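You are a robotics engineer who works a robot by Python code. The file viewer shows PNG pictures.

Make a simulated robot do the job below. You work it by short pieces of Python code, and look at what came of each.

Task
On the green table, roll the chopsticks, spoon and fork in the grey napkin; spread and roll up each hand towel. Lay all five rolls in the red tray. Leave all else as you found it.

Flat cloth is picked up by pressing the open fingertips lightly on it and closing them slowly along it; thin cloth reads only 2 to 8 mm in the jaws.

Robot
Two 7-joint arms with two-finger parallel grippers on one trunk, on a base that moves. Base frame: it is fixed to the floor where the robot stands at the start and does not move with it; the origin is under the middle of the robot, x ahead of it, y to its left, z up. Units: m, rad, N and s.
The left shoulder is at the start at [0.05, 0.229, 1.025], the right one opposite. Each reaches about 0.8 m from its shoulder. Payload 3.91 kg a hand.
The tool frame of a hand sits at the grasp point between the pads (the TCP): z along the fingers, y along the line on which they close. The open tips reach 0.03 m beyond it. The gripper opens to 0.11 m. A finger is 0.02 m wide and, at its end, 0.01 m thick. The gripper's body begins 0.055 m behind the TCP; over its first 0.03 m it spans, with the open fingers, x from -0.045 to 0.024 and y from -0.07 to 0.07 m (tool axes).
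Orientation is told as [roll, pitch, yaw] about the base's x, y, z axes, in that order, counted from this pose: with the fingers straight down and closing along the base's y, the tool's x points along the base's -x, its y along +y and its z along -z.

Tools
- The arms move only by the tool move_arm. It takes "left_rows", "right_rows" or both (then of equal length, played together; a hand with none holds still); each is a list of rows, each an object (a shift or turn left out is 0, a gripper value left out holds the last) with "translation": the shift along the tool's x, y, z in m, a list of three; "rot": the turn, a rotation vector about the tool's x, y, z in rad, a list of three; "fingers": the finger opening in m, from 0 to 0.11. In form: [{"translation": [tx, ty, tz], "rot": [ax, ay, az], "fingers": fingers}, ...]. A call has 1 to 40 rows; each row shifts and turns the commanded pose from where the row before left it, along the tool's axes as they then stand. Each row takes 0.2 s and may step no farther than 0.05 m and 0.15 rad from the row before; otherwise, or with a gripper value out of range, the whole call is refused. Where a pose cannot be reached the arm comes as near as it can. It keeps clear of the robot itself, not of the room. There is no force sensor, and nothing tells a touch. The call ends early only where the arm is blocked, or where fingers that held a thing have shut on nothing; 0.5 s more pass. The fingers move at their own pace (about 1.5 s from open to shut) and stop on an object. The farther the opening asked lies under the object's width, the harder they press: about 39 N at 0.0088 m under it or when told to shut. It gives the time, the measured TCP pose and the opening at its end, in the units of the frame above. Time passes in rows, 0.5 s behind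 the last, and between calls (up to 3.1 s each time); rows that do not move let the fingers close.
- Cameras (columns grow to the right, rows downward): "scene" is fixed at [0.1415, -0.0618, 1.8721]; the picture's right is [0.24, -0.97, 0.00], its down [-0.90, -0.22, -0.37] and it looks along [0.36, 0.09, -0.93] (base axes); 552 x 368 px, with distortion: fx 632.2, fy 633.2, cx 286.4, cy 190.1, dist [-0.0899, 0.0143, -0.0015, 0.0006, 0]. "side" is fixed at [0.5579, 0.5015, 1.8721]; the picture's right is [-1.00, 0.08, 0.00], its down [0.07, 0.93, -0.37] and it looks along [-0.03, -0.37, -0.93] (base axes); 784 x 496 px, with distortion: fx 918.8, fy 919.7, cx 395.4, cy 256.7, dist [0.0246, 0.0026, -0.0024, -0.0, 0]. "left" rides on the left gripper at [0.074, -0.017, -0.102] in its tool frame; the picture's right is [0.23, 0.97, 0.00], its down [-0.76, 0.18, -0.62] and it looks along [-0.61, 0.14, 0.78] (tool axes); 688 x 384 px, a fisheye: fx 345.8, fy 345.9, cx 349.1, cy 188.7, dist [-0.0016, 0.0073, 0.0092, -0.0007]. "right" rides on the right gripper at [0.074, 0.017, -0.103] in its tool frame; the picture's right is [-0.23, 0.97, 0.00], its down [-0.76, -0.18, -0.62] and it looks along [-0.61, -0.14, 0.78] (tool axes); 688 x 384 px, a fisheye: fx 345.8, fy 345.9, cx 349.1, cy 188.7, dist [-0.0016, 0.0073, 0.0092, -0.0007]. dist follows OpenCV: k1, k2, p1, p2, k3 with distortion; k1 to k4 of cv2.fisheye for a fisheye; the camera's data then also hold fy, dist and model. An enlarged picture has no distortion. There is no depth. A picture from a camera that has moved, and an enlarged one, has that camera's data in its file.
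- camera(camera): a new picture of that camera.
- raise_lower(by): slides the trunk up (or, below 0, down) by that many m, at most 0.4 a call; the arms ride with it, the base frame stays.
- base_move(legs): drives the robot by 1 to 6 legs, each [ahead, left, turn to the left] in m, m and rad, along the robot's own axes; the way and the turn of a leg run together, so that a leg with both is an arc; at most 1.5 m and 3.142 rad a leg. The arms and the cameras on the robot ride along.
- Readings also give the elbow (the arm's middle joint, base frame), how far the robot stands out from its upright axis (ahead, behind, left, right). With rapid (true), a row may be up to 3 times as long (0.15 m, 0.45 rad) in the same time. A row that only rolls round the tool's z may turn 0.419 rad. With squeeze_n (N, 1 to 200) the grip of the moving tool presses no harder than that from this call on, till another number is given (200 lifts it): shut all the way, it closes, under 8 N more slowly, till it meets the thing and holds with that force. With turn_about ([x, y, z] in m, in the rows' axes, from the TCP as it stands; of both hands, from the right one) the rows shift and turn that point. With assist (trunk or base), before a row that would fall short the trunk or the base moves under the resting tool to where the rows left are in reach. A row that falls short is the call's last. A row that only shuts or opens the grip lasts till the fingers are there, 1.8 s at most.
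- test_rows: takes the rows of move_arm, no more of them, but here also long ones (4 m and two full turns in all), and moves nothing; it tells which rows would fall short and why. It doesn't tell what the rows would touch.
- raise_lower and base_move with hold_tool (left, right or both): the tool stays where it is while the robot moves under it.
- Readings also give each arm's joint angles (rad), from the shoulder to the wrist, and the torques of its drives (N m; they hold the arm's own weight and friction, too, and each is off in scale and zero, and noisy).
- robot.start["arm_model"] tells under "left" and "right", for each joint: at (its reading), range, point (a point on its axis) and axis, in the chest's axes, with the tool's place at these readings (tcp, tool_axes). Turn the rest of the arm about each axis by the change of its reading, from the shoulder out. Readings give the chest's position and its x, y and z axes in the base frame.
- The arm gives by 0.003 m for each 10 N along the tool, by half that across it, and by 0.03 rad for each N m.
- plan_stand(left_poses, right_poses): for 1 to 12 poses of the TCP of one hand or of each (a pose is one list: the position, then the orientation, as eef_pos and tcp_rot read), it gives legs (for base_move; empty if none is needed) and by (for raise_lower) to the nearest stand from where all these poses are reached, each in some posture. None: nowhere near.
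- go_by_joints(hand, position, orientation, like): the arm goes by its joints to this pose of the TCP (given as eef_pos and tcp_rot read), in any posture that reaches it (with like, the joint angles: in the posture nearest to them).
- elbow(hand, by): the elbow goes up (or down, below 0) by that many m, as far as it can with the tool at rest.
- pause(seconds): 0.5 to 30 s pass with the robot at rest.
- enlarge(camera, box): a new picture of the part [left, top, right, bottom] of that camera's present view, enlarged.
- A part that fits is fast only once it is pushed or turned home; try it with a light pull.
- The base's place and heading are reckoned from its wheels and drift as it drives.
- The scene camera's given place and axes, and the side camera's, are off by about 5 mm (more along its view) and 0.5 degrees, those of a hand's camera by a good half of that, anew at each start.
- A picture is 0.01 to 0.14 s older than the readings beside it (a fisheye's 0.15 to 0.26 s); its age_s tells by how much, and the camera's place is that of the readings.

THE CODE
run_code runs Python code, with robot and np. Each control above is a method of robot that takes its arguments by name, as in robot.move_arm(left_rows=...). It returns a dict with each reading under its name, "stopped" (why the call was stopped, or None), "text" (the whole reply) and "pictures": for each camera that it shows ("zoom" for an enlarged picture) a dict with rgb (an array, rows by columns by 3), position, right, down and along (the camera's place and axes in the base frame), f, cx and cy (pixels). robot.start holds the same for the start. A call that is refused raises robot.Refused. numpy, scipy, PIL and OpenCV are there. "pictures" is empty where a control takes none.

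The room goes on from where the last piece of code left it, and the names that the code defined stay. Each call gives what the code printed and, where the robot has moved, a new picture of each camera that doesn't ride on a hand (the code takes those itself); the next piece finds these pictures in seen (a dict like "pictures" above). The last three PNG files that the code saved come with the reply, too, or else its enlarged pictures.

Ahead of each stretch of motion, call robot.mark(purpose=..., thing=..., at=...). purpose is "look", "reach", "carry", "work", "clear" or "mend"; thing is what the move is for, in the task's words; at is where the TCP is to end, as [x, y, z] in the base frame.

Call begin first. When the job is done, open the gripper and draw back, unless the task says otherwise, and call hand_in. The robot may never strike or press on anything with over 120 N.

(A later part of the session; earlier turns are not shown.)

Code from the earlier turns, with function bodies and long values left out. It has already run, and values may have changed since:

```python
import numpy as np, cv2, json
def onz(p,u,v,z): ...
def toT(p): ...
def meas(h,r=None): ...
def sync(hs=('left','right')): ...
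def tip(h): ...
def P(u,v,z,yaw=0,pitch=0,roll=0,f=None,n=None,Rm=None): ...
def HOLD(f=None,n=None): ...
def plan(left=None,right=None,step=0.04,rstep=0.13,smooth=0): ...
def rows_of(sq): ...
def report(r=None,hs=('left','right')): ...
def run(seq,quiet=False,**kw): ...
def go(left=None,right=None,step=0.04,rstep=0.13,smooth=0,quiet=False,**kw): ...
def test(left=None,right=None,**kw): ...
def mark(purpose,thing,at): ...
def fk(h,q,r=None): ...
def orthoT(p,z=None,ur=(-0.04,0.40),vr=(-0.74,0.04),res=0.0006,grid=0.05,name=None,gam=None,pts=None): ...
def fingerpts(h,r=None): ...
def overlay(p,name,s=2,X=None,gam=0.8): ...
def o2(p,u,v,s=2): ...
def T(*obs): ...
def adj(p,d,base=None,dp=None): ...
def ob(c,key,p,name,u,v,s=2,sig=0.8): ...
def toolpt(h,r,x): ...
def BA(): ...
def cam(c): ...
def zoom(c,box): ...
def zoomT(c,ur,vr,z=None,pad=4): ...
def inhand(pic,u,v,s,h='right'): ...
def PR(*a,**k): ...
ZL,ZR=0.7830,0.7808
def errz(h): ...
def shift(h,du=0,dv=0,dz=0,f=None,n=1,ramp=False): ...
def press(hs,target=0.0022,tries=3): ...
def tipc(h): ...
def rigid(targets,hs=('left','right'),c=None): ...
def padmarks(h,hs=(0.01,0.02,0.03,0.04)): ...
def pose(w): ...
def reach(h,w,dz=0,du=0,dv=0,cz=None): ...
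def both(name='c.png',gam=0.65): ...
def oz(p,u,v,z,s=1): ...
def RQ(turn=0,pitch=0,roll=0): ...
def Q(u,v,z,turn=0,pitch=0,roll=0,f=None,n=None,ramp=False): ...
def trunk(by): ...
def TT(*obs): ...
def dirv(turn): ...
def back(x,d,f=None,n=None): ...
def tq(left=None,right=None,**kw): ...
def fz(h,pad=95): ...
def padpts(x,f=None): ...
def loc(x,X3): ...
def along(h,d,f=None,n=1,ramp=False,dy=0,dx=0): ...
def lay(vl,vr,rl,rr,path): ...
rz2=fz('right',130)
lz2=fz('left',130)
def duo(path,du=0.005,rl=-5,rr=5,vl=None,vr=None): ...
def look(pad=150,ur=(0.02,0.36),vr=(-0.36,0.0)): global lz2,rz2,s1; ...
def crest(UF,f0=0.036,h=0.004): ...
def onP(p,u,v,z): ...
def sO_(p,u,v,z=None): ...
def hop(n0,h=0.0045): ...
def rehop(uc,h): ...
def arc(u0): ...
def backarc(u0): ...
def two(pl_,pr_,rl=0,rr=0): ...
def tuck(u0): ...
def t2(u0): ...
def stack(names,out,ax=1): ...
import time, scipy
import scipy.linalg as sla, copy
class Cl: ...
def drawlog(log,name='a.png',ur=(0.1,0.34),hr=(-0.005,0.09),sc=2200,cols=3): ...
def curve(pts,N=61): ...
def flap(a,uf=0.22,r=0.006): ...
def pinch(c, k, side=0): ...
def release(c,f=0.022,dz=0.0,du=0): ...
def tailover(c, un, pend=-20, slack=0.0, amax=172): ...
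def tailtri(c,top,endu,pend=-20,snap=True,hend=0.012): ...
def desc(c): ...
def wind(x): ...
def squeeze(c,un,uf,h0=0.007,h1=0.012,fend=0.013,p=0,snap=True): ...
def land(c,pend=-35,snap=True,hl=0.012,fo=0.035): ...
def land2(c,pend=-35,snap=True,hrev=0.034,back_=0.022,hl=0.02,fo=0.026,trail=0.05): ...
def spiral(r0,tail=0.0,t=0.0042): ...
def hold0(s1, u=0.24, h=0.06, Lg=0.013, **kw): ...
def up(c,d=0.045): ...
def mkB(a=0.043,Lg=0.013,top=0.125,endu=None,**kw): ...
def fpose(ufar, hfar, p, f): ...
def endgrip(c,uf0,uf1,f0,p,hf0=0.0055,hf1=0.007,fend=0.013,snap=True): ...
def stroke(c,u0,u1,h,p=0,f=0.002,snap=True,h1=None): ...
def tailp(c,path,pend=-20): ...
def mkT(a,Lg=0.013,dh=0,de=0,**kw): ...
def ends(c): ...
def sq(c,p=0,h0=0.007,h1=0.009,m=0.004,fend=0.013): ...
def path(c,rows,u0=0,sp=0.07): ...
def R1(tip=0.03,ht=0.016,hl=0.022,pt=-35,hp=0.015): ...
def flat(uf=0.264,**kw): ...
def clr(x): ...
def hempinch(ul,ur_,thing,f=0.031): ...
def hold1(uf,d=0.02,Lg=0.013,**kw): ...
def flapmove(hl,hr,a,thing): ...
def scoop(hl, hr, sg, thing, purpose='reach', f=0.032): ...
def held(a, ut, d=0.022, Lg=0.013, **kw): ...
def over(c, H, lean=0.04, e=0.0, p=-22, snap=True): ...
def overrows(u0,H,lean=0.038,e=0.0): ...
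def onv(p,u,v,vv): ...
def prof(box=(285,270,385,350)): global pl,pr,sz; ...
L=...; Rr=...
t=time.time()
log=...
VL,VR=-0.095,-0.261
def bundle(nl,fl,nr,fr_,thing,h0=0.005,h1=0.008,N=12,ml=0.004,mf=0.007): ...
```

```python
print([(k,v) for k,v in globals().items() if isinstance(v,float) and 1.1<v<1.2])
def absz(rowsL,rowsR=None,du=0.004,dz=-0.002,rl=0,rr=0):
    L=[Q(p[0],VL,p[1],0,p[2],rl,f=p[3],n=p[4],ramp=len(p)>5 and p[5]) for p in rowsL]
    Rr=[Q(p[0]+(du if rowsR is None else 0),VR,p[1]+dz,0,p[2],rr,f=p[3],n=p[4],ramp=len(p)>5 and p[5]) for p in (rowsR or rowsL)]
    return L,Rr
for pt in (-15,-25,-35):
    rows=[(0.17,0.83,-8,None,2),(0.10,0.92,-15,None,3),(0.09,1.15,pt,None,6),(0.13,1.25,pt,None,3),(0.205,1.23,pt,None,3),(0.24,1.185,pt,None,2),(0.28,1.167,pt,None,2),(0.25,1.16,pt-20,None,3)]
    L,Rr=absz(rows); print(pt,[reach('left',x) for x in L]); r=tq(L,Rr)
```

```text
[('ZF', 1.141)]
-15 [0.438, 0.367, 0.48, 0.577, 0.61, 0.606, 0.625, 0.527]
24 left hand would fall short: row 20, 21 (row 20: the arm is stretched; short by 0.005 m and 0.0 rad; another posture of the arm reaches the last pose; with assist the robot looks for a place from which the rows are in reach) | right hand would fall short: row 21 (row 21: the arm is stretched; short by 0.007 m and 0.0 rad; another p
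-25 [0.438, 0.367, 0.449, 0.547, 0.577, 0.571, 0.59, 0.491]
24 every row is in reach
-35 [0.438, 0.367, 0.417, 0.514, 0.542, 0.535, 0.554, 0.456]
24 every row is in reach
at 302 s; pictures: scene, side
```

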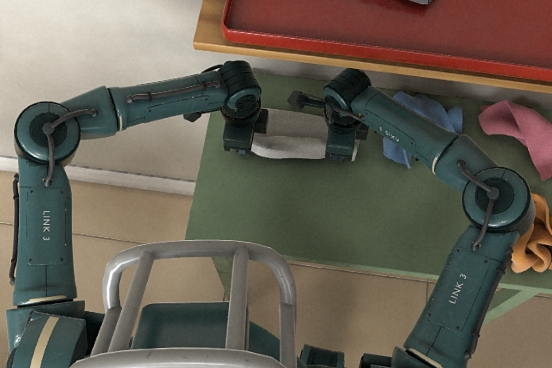

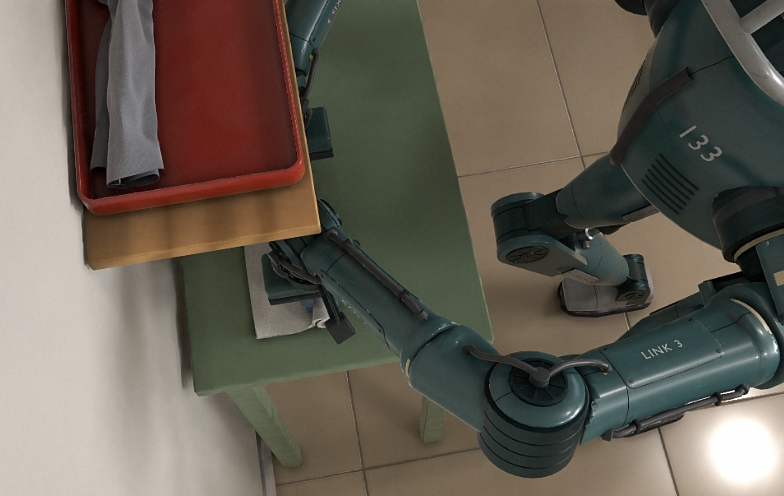

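```python
rows=[(0.195,0.815,-3,None,1),(0.16,0.855,-10,None,2),(0.105,0.94,-18,None,3),(0.09,1.06,-25,None,3),(0.10,1.17,-25,None,3),(0.135,1.245,-25,None,3)]
L,Rr=absz(rows); L[0]['p']=L[0]['p']; Rr[0]=Q(0.207,VR,0.813,0,-3,0,n=1); print([clr(x) for x in L[:3]],[clr(x) for x in Rr[:3]]); r=tq(L,Rr)
if 'every row' in r['text']:
    mark('carry','white hand towel roll',L[-1]); go(L,Rr,smooth=1)
    rz2=fz('right',150); lz2=fz('left',150); overlay(rz2,'b.png',1.2); overlay(lz2,'c.png',1.2)
    s2=zoomT('side',(0.05,0.38),(-0.3,0.0),z=1.18); overlay(s2,'a.png',1.3)
```

```text
[0.04, 0.035, 0.104] [0.042, 0.033, 0.1]
15 every row is in reach
left tip [ 0.1341 -0.0946  1.2445] err mm [-0.7  0.4 -0.4] rot err [-0.001  0.005 -0.   ] open 0.0171 q [2.57, 0.2, -1.68, 1.07, 2.06, -1.84, -0.67] tq [10.86, 2.71, 3.17, -3.71, -0.57, 0.22, 0.0] elb [-0.0952  0.1196  1.283 ]
right tip [ 0.1389 -0.2607  1.2429] err mm [ 0.   0.3 -0.1] rot err [-0.003  0.003  0.006] open 0.015 q [2.6, 0.33, -1.75, 1.15, -1.06, 1.82, -0.74] tq [9.53, 1.3, 3.22, -3.01, -0.63, -0.32, -0.2] elb [-0.1054 -0.4631  1.2801]
t 305.4 stopped None chest z 1.0253
at 307 s; pictures: scene, side, b.png, c.png, a.png
```

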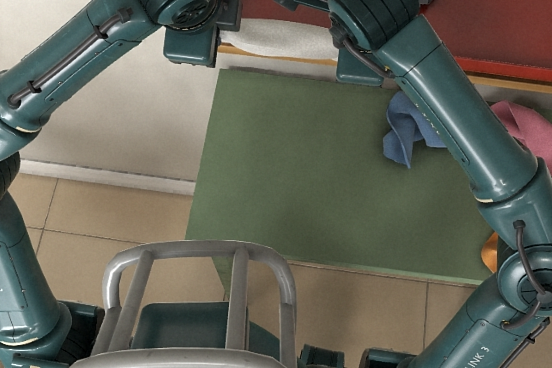

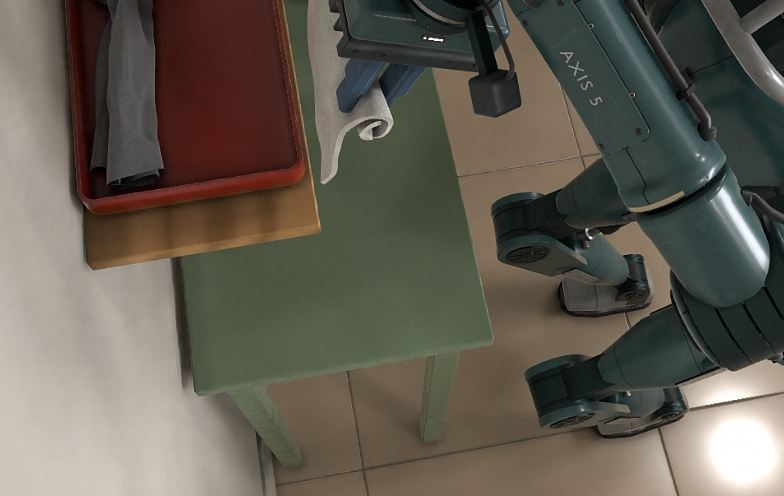

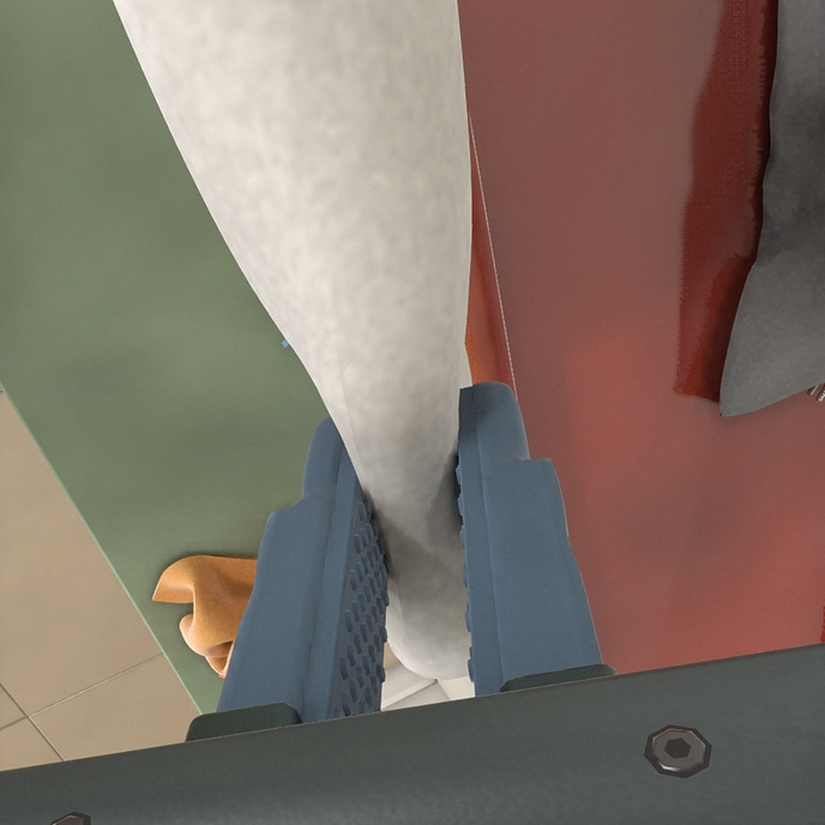

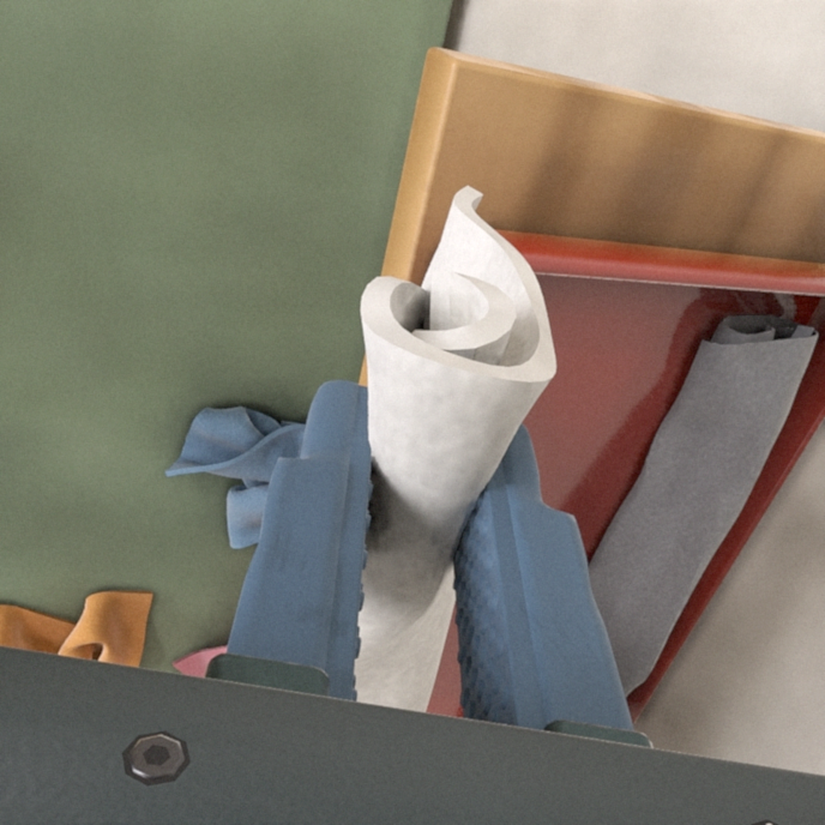

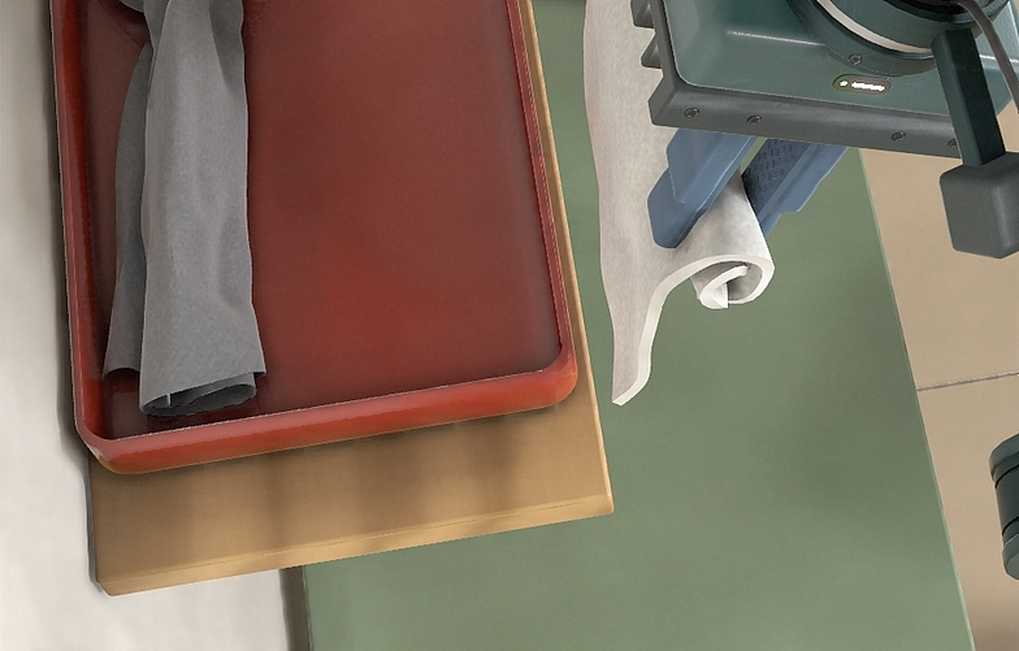

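```python
def absv(rows,du=0.004,dz=-0.002,sp=0.166,rl=0,rr=0):
    # rows: (u,vleft,z,pitch,f,n[,ramp])
    L=[Q(p[0],p[1],p[2],0,p[3],rl,f=p[4],n=p[5],ramp=len(p)>6 and p[6]) for p in rows]
    Rr=[Q(p[0]+du,p[1]-sp,p[2]+dz,0,p[3],rr,f=p[4],n=p[5],ramp=len(p)>6 and p[6]) for p in rows]
    return L,Rr
rows=[(0.15,-0.135,1.228,-27,None,2),(0.19,-0.150,1.207,-28,None,2),(0.235,-0.150,1.183,-29,None,2),(0.272,-0.150,1.166,-30,None,3)]
L,Rr=absv(rows); print([reach('left',x) for x in L],[reach('right',x) for x in Rr]); r=tq(L,Rr)
def lookT(pad=150,ur=(0.15,0.38),vr=(-0.3,-0.05)):
    global rz2,lz2,s2
    rz2=fz('right',pad); lz2=fz('left',pad); overlay(rz2,'b.png',1.2); overlay(lz2,'c.png',1.2)
    s2=zoomT('side',ur,vr,z=1.15); overlay(s2,'a.png',1.3)
if 'every row' in r['text']:
    mark('carry','white hand towel roll',L[-1]); go(L,Rr); lookT()
```

```text
[0.549, 0.561, 0.571, 0.584] [0.514, 0.518, 0.53, 0.544]
9 every row is in reach
left tip [ 0.272  -0.1486  1.1664] err mm [-0.   1.5  0.4] rot err [-0.002 -0.002  0.003] open 0.0169 q [2.32, -0.05, -1.8, 0.73, 1.9, -1.58, -0.81] tq [13.83, 3.49, 3.16, -3.81, -0.47, 0.11, -0.04] elb [-0.0341  0.0424  1.233 ]
right tip [ 0.2759 -0.315   1.1639] err mm [-0.1  1.  -0.1] rot err [-0.002 -0.002 -0.001] open 0.015 q [2.37, 0.39, -1.85, 1.08, -1.27, 1.54, -0.92] tq [13.39, 0.93, 3.9, -2.79, -0.69, -0.42, -0.15] elb [-0.0529 -0.481   1.2321]
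t 308.9 stopped None chest z 1.0252
at 309 s; pictures: scene, side, b.png, c.png, a.png
```

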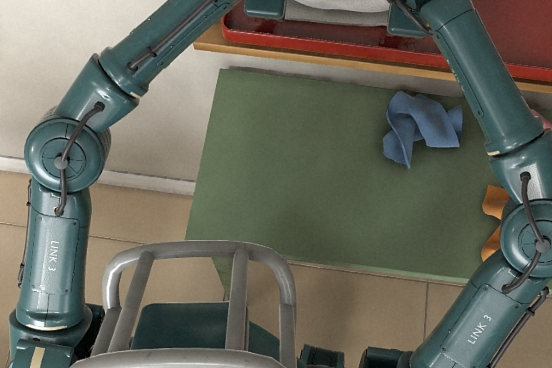

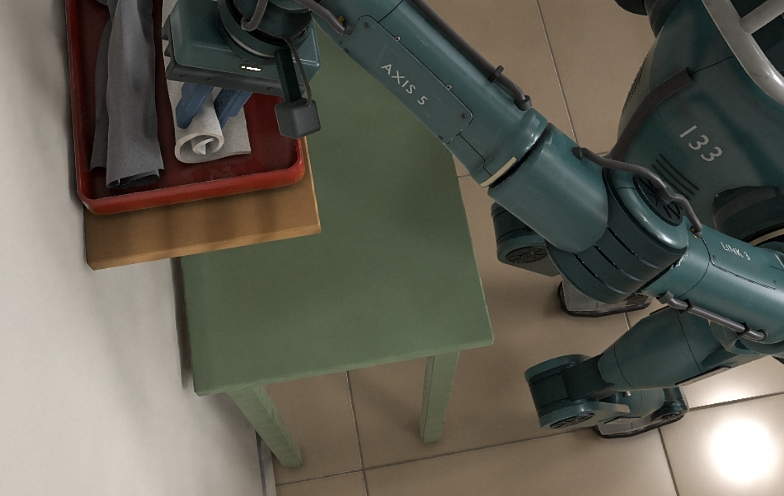

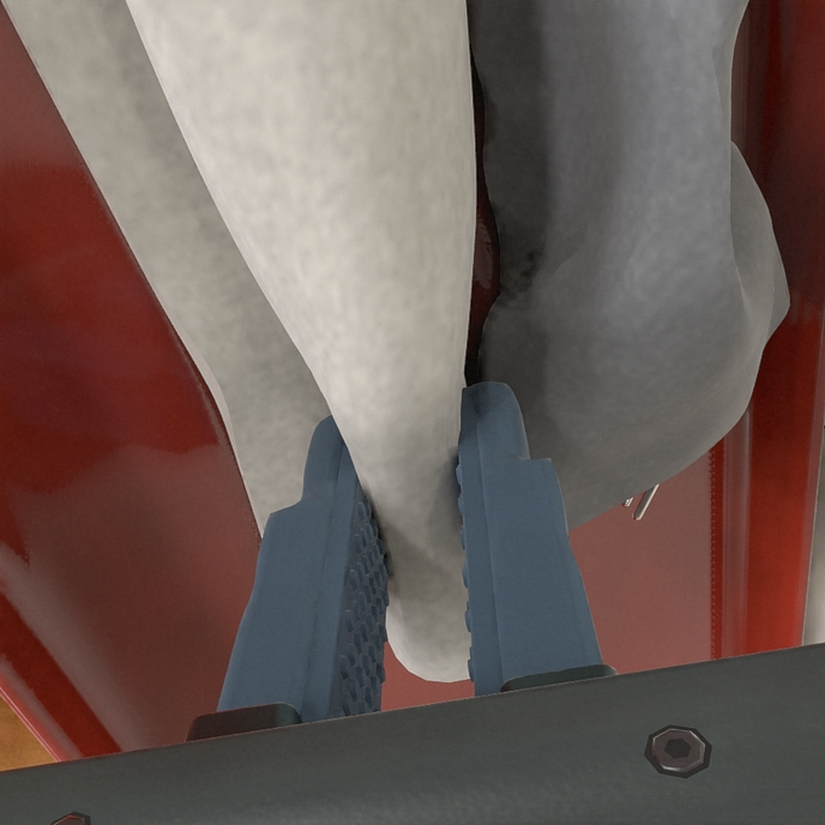

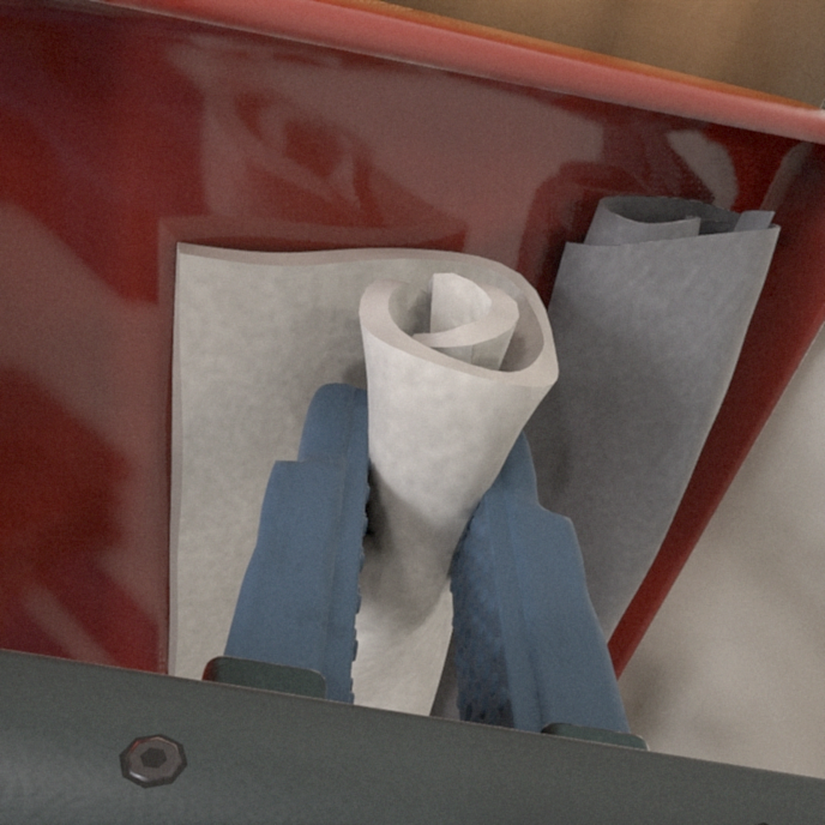

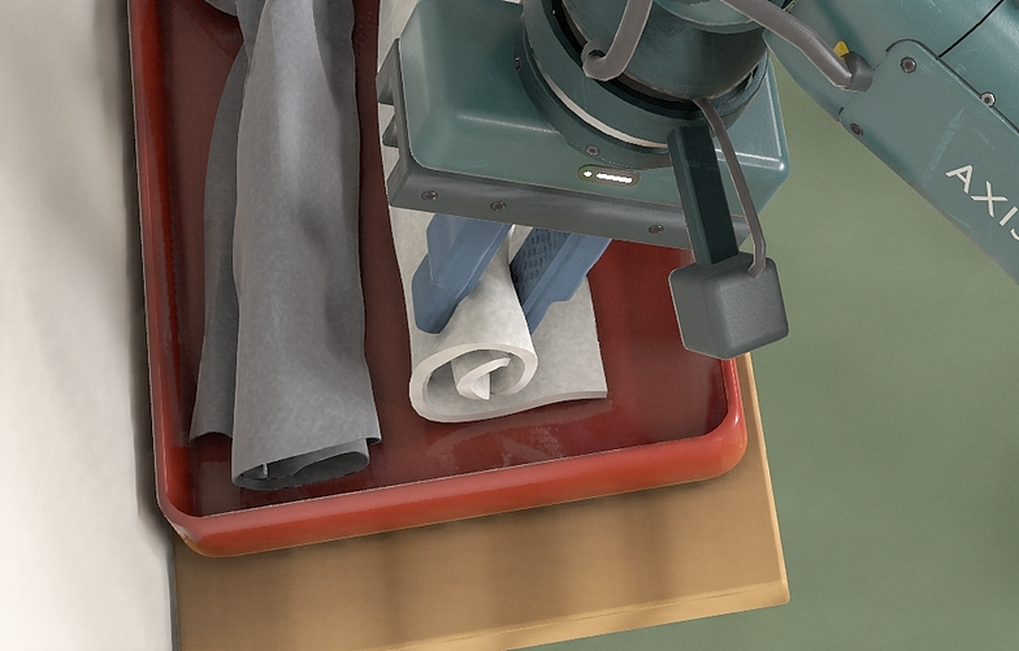

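```python
for nm,a,b in (('hem',(178,243),(606,397)),('core',(435,274),(489,399)),('front',(362,305),(537,368)),('top',(500,380),(470,345)),('rear',(530,290),(412,405))):
    print(nm,end=' '); TT(o2(lz2,*a,1.2),o2(s2,*b,1.3))
print('R hem',oz(rz2,215,410,1.145,1.2),'napkin front',oz(rz2,484,345,1.15,1.2),'L napkin',oz(lz2,566,243,1.155,1.2))
```

```text
hem [ 0.2369 -0.1251  1.1308] [1.7 1.7]
core [ 0.2719 -0.1169  1.1585] [2.6 2.6]
front [ 0.254  -0.1196  1.1672] [1.7 1.7]
top [ 0.2721 -0.1238  1.1825] [2.5 2.5]
rear [ 0.2971 -0.1205  1.1556] [2.4 2.4]
R hem [ 0.2461 -0.3011  1.145 ] napkin front [ 0.3019 -0.3104  1.15  ] L napkin [ 0.3042 -0.114   1.155 ]
at 309 s; pictures: none, as the robot has not moved
```

```python
rows=[(0.277,-0.150,1.163,-38,None,1),(0.281,-0.150,1.1625,-46,None,2)]
L,Rr=absv(rows); mark('carry','white hand towel roll',L[-1]); go(L,Rr,quiet=True)
rows=[(0.2835,-0.150,1.1705,-46,0.035,3,True)]
L,Rr=absv(rows); mark('clear','white hand towel roll',L[-1]); go(L,Rr,squeeze_n=200); lookT()
```

```text
left tip [ 0.2832 -0.1475  1.1709] err mm [-0.3  2.5  0.4] rot err [-0.003 -0.     0.001] open 0.0352 q [2.38, 0.1, -1.85, 1.12, 1.7, -1.33, -0.56] tq [12.94, 2.14, 4.23, -4.34, -0.52, 0.25, -0.05] elb [-0.0449  0.0877  1.2469]
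right tip [ 0.2873 -0.3159  1.1696] err mm [-0.2  0.2  1.1] rot err [ 0.    -0.001 -0.002] open 0.0346 q [2.41, 0.52, -1.88, 1.38, -1.48, 1.29, -0.72] tq [10.49, -0.95, 4.29, -3.13, -0.46, -0.19, -0.25] elb [-0.0725 -0.5187  1.2291]
t 311.0 stopped None chest z 1.0251
at 311 s; pictures: scene, side, b.png, c.png, a.png
```

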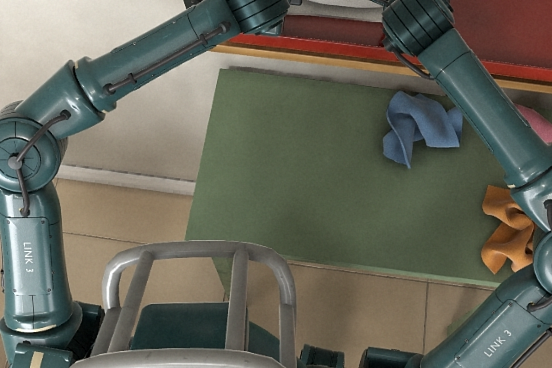

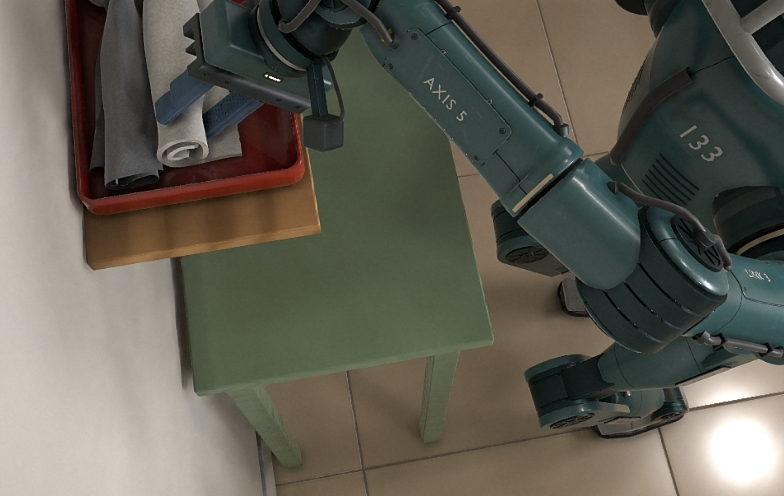

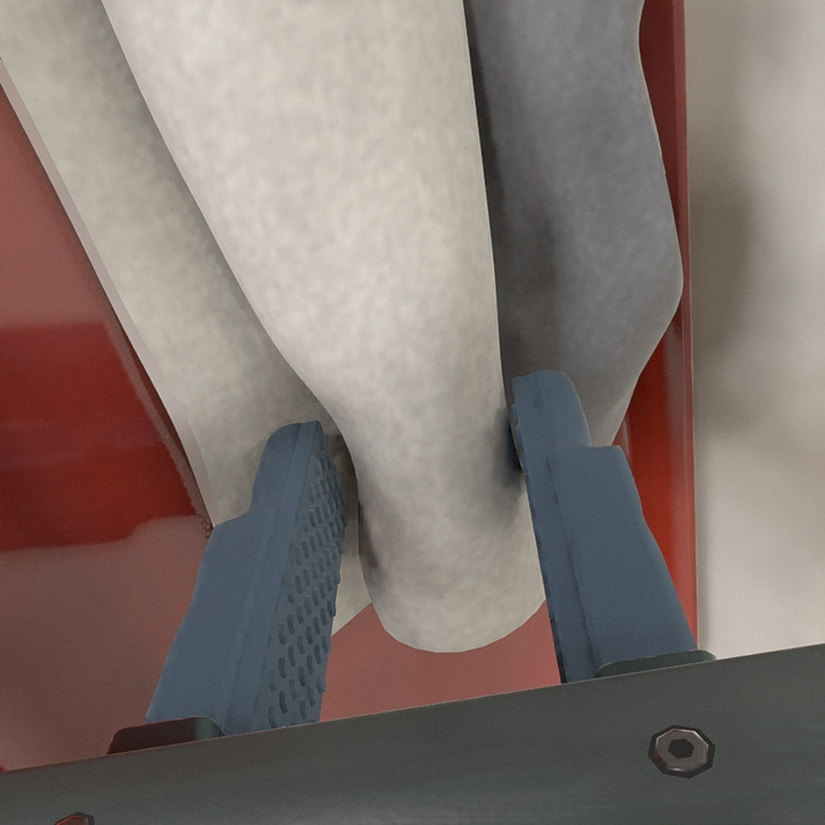

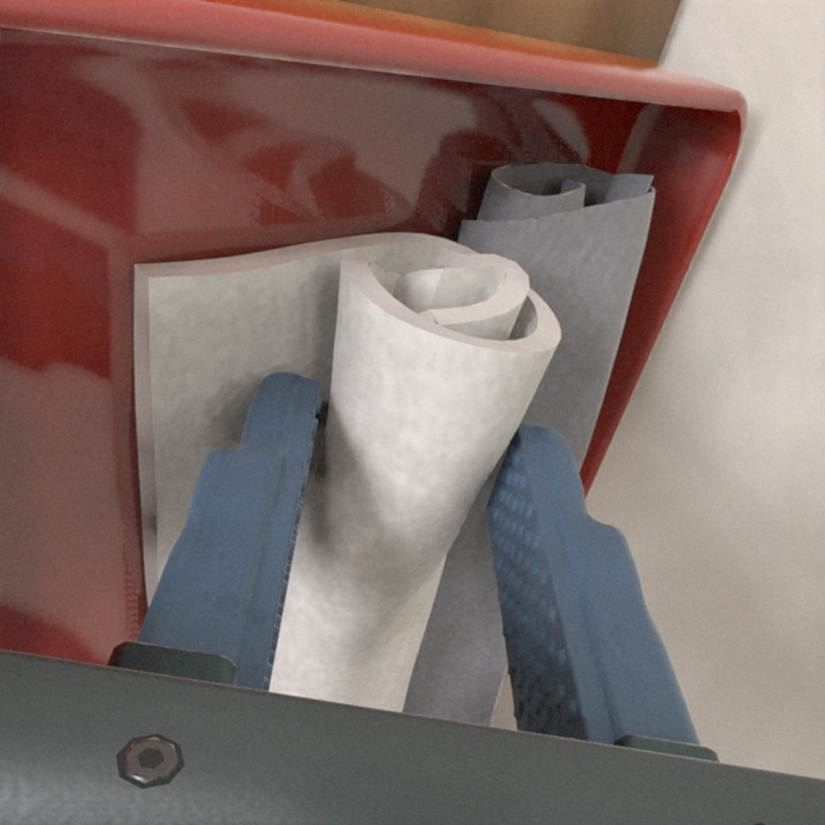

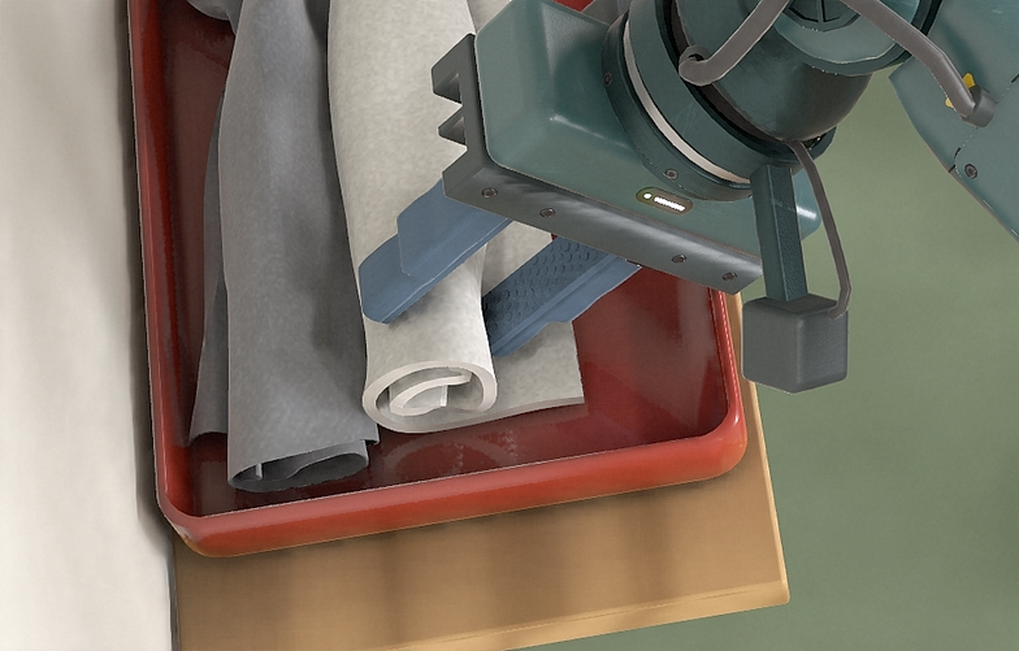

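```python
def onv(p,u,v,vv,s=1):
    u,v=(u+.5)/s-.5,(v+.5)/s-.5
    a=toT(onz(p,u,v,0.7)); b=toT(onz(p,u,v,1.2)); t=(vv-a[1])/(b[1]-a[1]); x=a+t*(b-a); return np.round([x[0],x[2]],4).tolist()
h=oz(s2,583,403,1.144,1.3); print('hem side',h,'hem left',oz(lz2,135,264,1.144,1.2))
for nm,q in (('bottom',(420,431)),('rear',(362,402)),('top',(440,361)),('front',(497,388)),('fing far',(385,321)),('napkin',(375,440))): print(nm,onv(s2,*q,h[1],1.3))
sz=zoom('side',[150,115,255,190]); overlay(sz,'a.png',1.4)
```

```text
hem side [ 0.2426 -0.1153  1.144 ] hem left [ 0.2414 -0.121   1.144 ]
bottom [0.297, 1.1421]
rear [0.3102, 1.1668]
top [0.2814, 1.1849]
front [0.2676, 1.1625]
fing far [0.2921, 1.2133]
napkin [0.3123, 1.1407]
at 311 s; pictures: a.png
```

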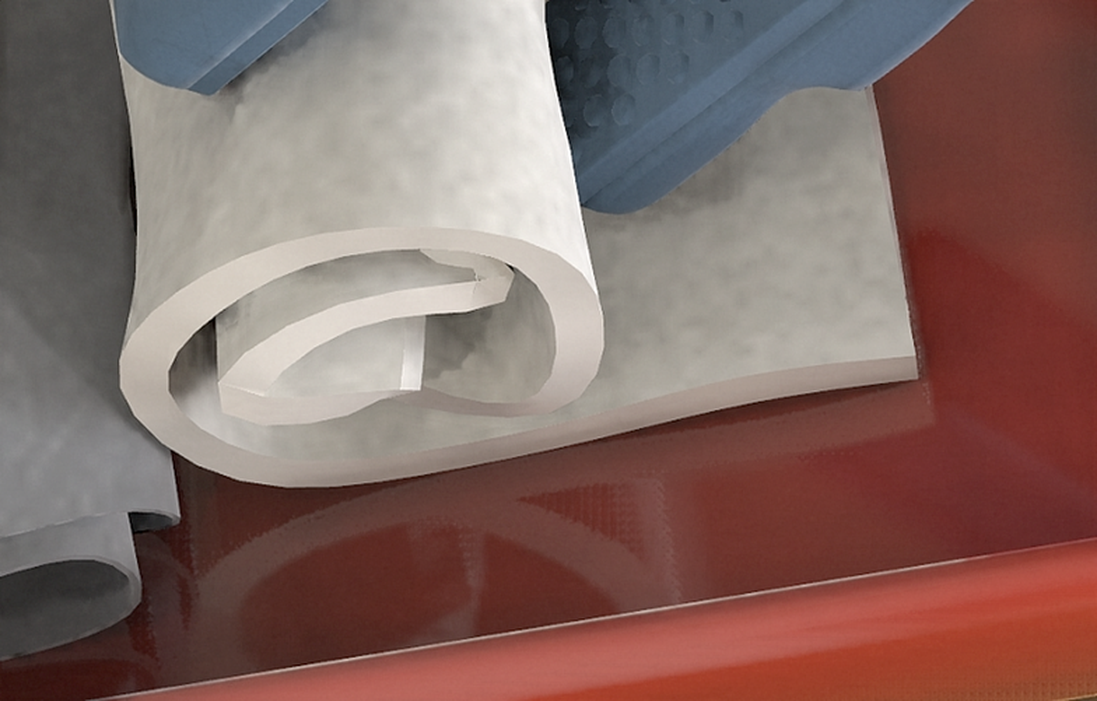

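```python
v=-0.150
rows=[(0.266,v,1.194,-46,0.033,1),(0.288,v,1.208,-46,0.012,2),(0.316,v,1.197,-46,0.0,1),(0.322,v,1.179,-46,0.0,2)]
L,Rr=absv(rows); mark('reach','white hand towel roll',L[-1]); go(L,Rr,quiet=True)
rows=[(0.296,v,1.1805,-46,None,2),(0.266,v,1.1845,-46,None,2)]
L,Rr=absv(rows); mark('work','white hand towel roll',L[-1]); go(L,Rr); lookT()
```

```text
left tip [ 0.2659 -0.1483  1.1849] err mm [-0.2  1.8  0.4] rot err [-0.002 -0.002  0.001] open 0.0086 q [2.43, 0.11, -1.84, 1.15, 1.73, -1.35, -0.55] tq [12.41, 2.27, 4.21, -4.52, -0.5, 0.25, -0.06] elb [-0.0557  0.0907  1.257 ]
right tip [ 0.2697 -0.3155  1.1827] err mm [-0.3  0.5  0.2] rot err [-0.009 -0.001  0.006] open 0.0084 q [2.46, 0.53, -1.87, 1.41, -1.46, 1.33, -0.72] tq [11.76, -0.47, 4.55, -3.09, -0.49, -0.39, -0.27] elb [-0.0829 -0.5225  1.2361]
t 314.1 stopped None chest z 1.0256
at 314 s; pictures: scene, side, b.png, c.png, a.png
```

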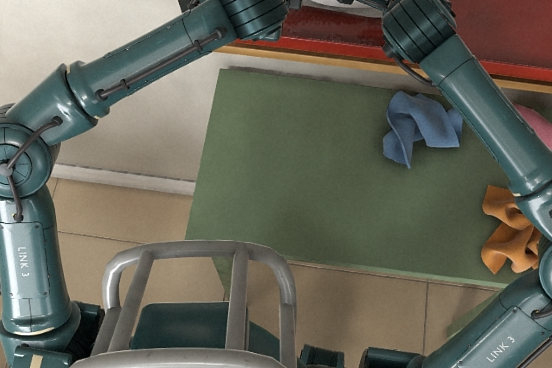

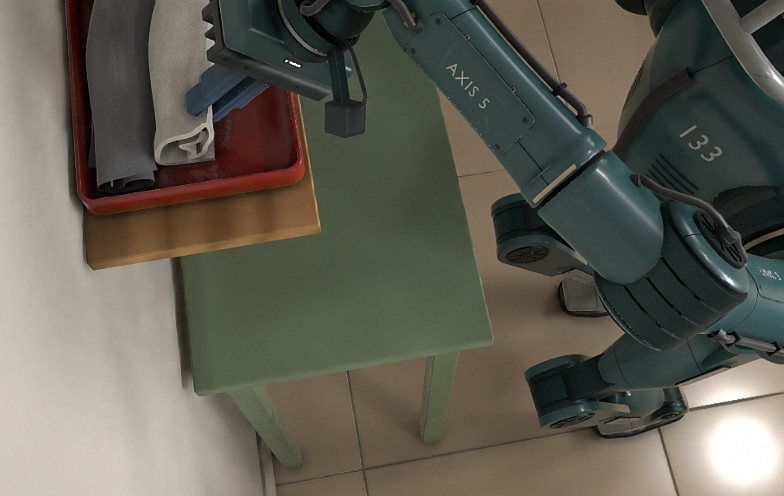

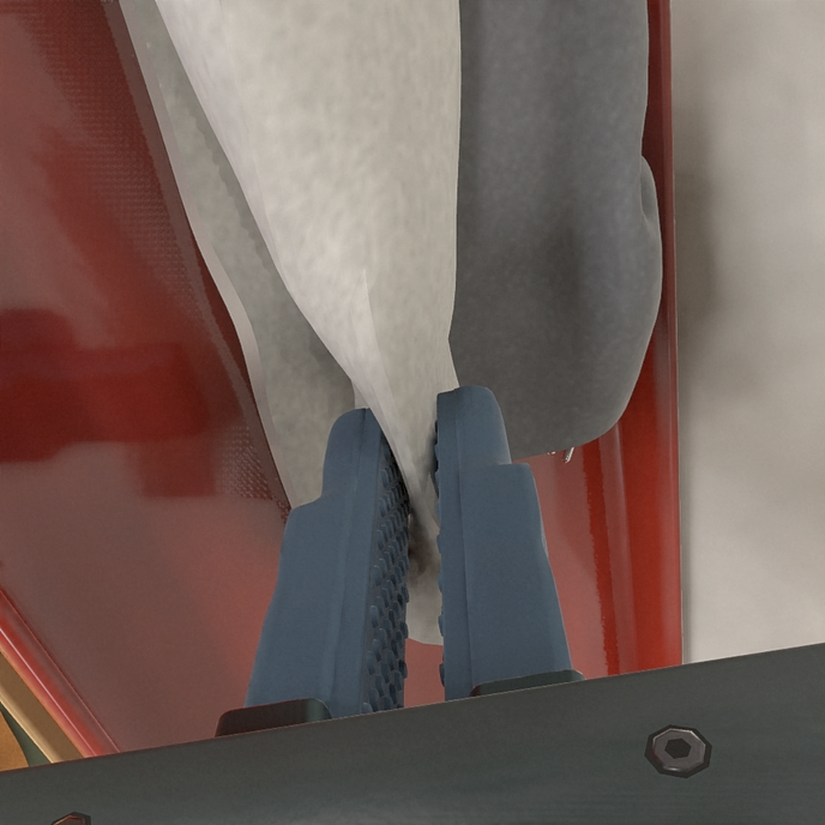

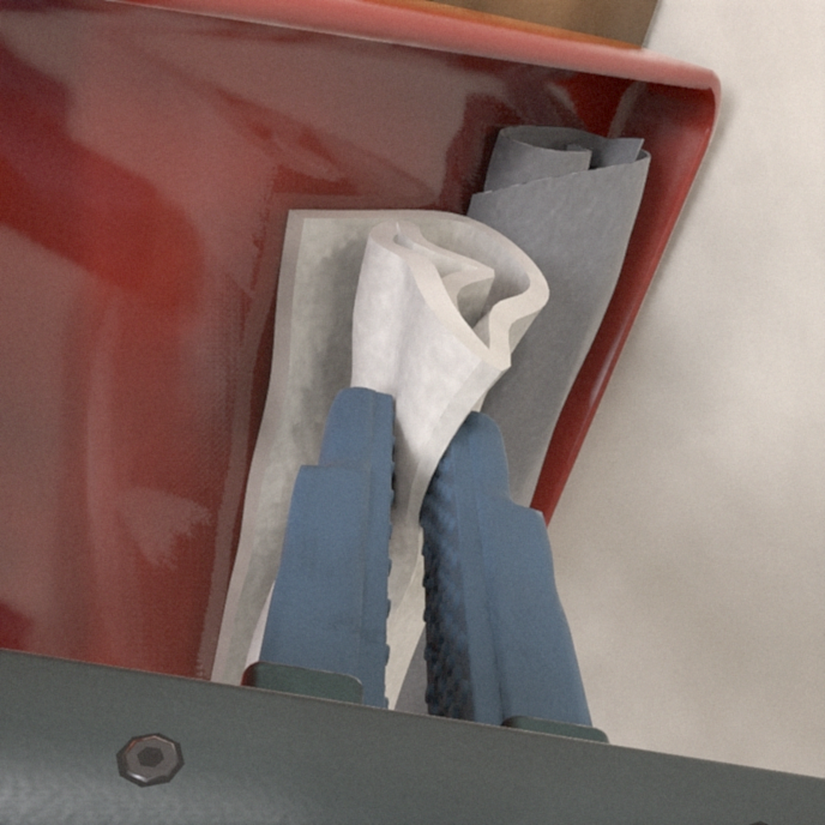

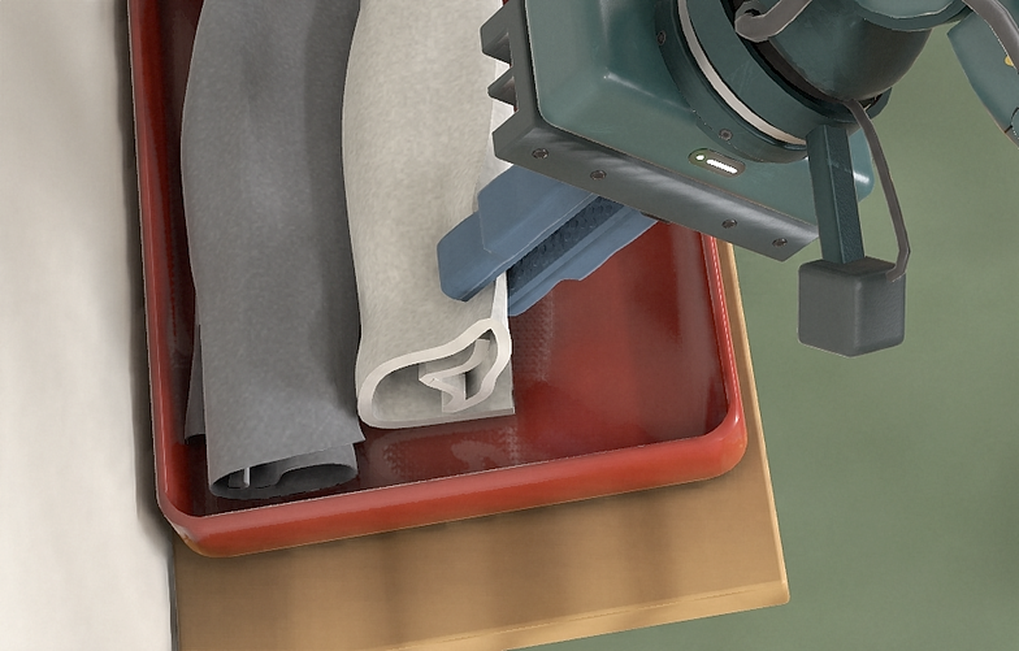

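```python
sz=zoom('side',[140,105,245,195]); overlay(sz,'a.png',1.4)
h=oz(s2,514,413,1.144,1.3); print('hem side',h,'hem left',oz(lz2,288,211,1.144,1.2),'hem right',oz(rz2,255,385,1.144,1.2))
for nm,q in (('bottom',(390,428)),('rear',(357,403)),('top',(420,350)),('apex',(497,317)),('front',(511,350)),('inner b',(452,411)),('inner rear',(420,380))): print(nm,onv(s2,*q,h[1]-0.002,1.3))
s3=zoomT('side',(0.15,0.39),(-0.42,-0.08),z=1.15); overlay(s3,'b.png',1.4)
```

```text
hem side [ 0.2655 -0.1155  1.144 ] hem left [ 0.2648 -0.1204  1.144 ] hem right [ 0.2625 -0.3072  1.144 ]
bottom [0.3065, 1.1432]
rear [0.3127, 1.1627]
top [0.2864, 1.1897]
apex [0.2599, 1.2023]
front [0.2594, 1.1813]
inner b [0.285, 1.1481]
inner rear [0.2904, 1.1713]
at 314 s; pictures: a.png, b.png
```

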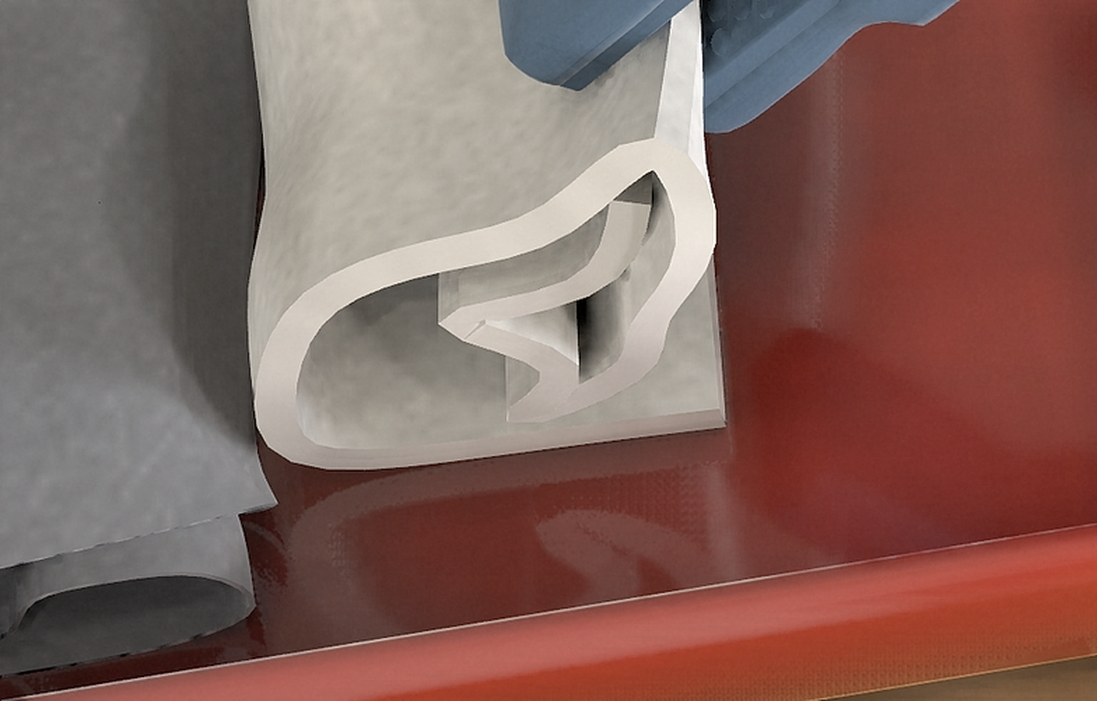

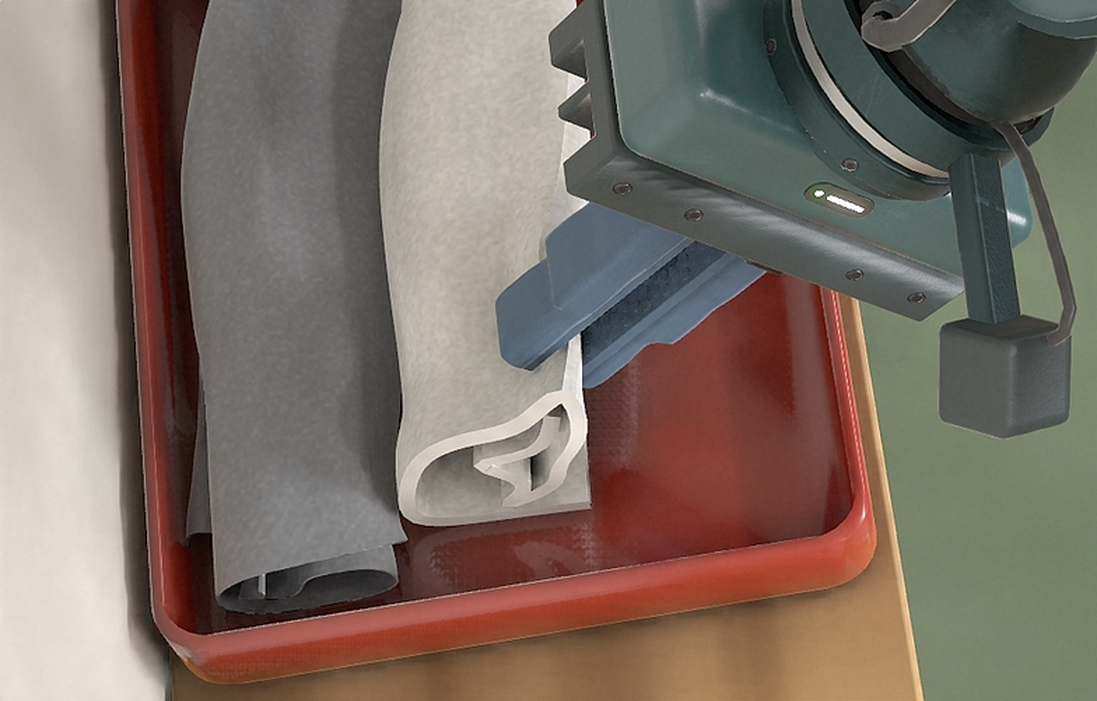

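```python
rows=[(0.252,v,1.192,-46,None,1),(0.268,v,1.186,-46,None,1),(0.284,v,1.177,-46,None,2)]
L,Rr=absv(rows); mark('mend','white hand towel roll',L[-1]); go(L,Rr,quiet=True)
def side_end(box=(140,105,255,195)):
    global sz
    sz=zoom('side',box); overlay(sz,'a.png',1.3)
lookT(); side_end()
```

```text
at 315 s; pictures: scene, side, b.png, c.png, a.png
```

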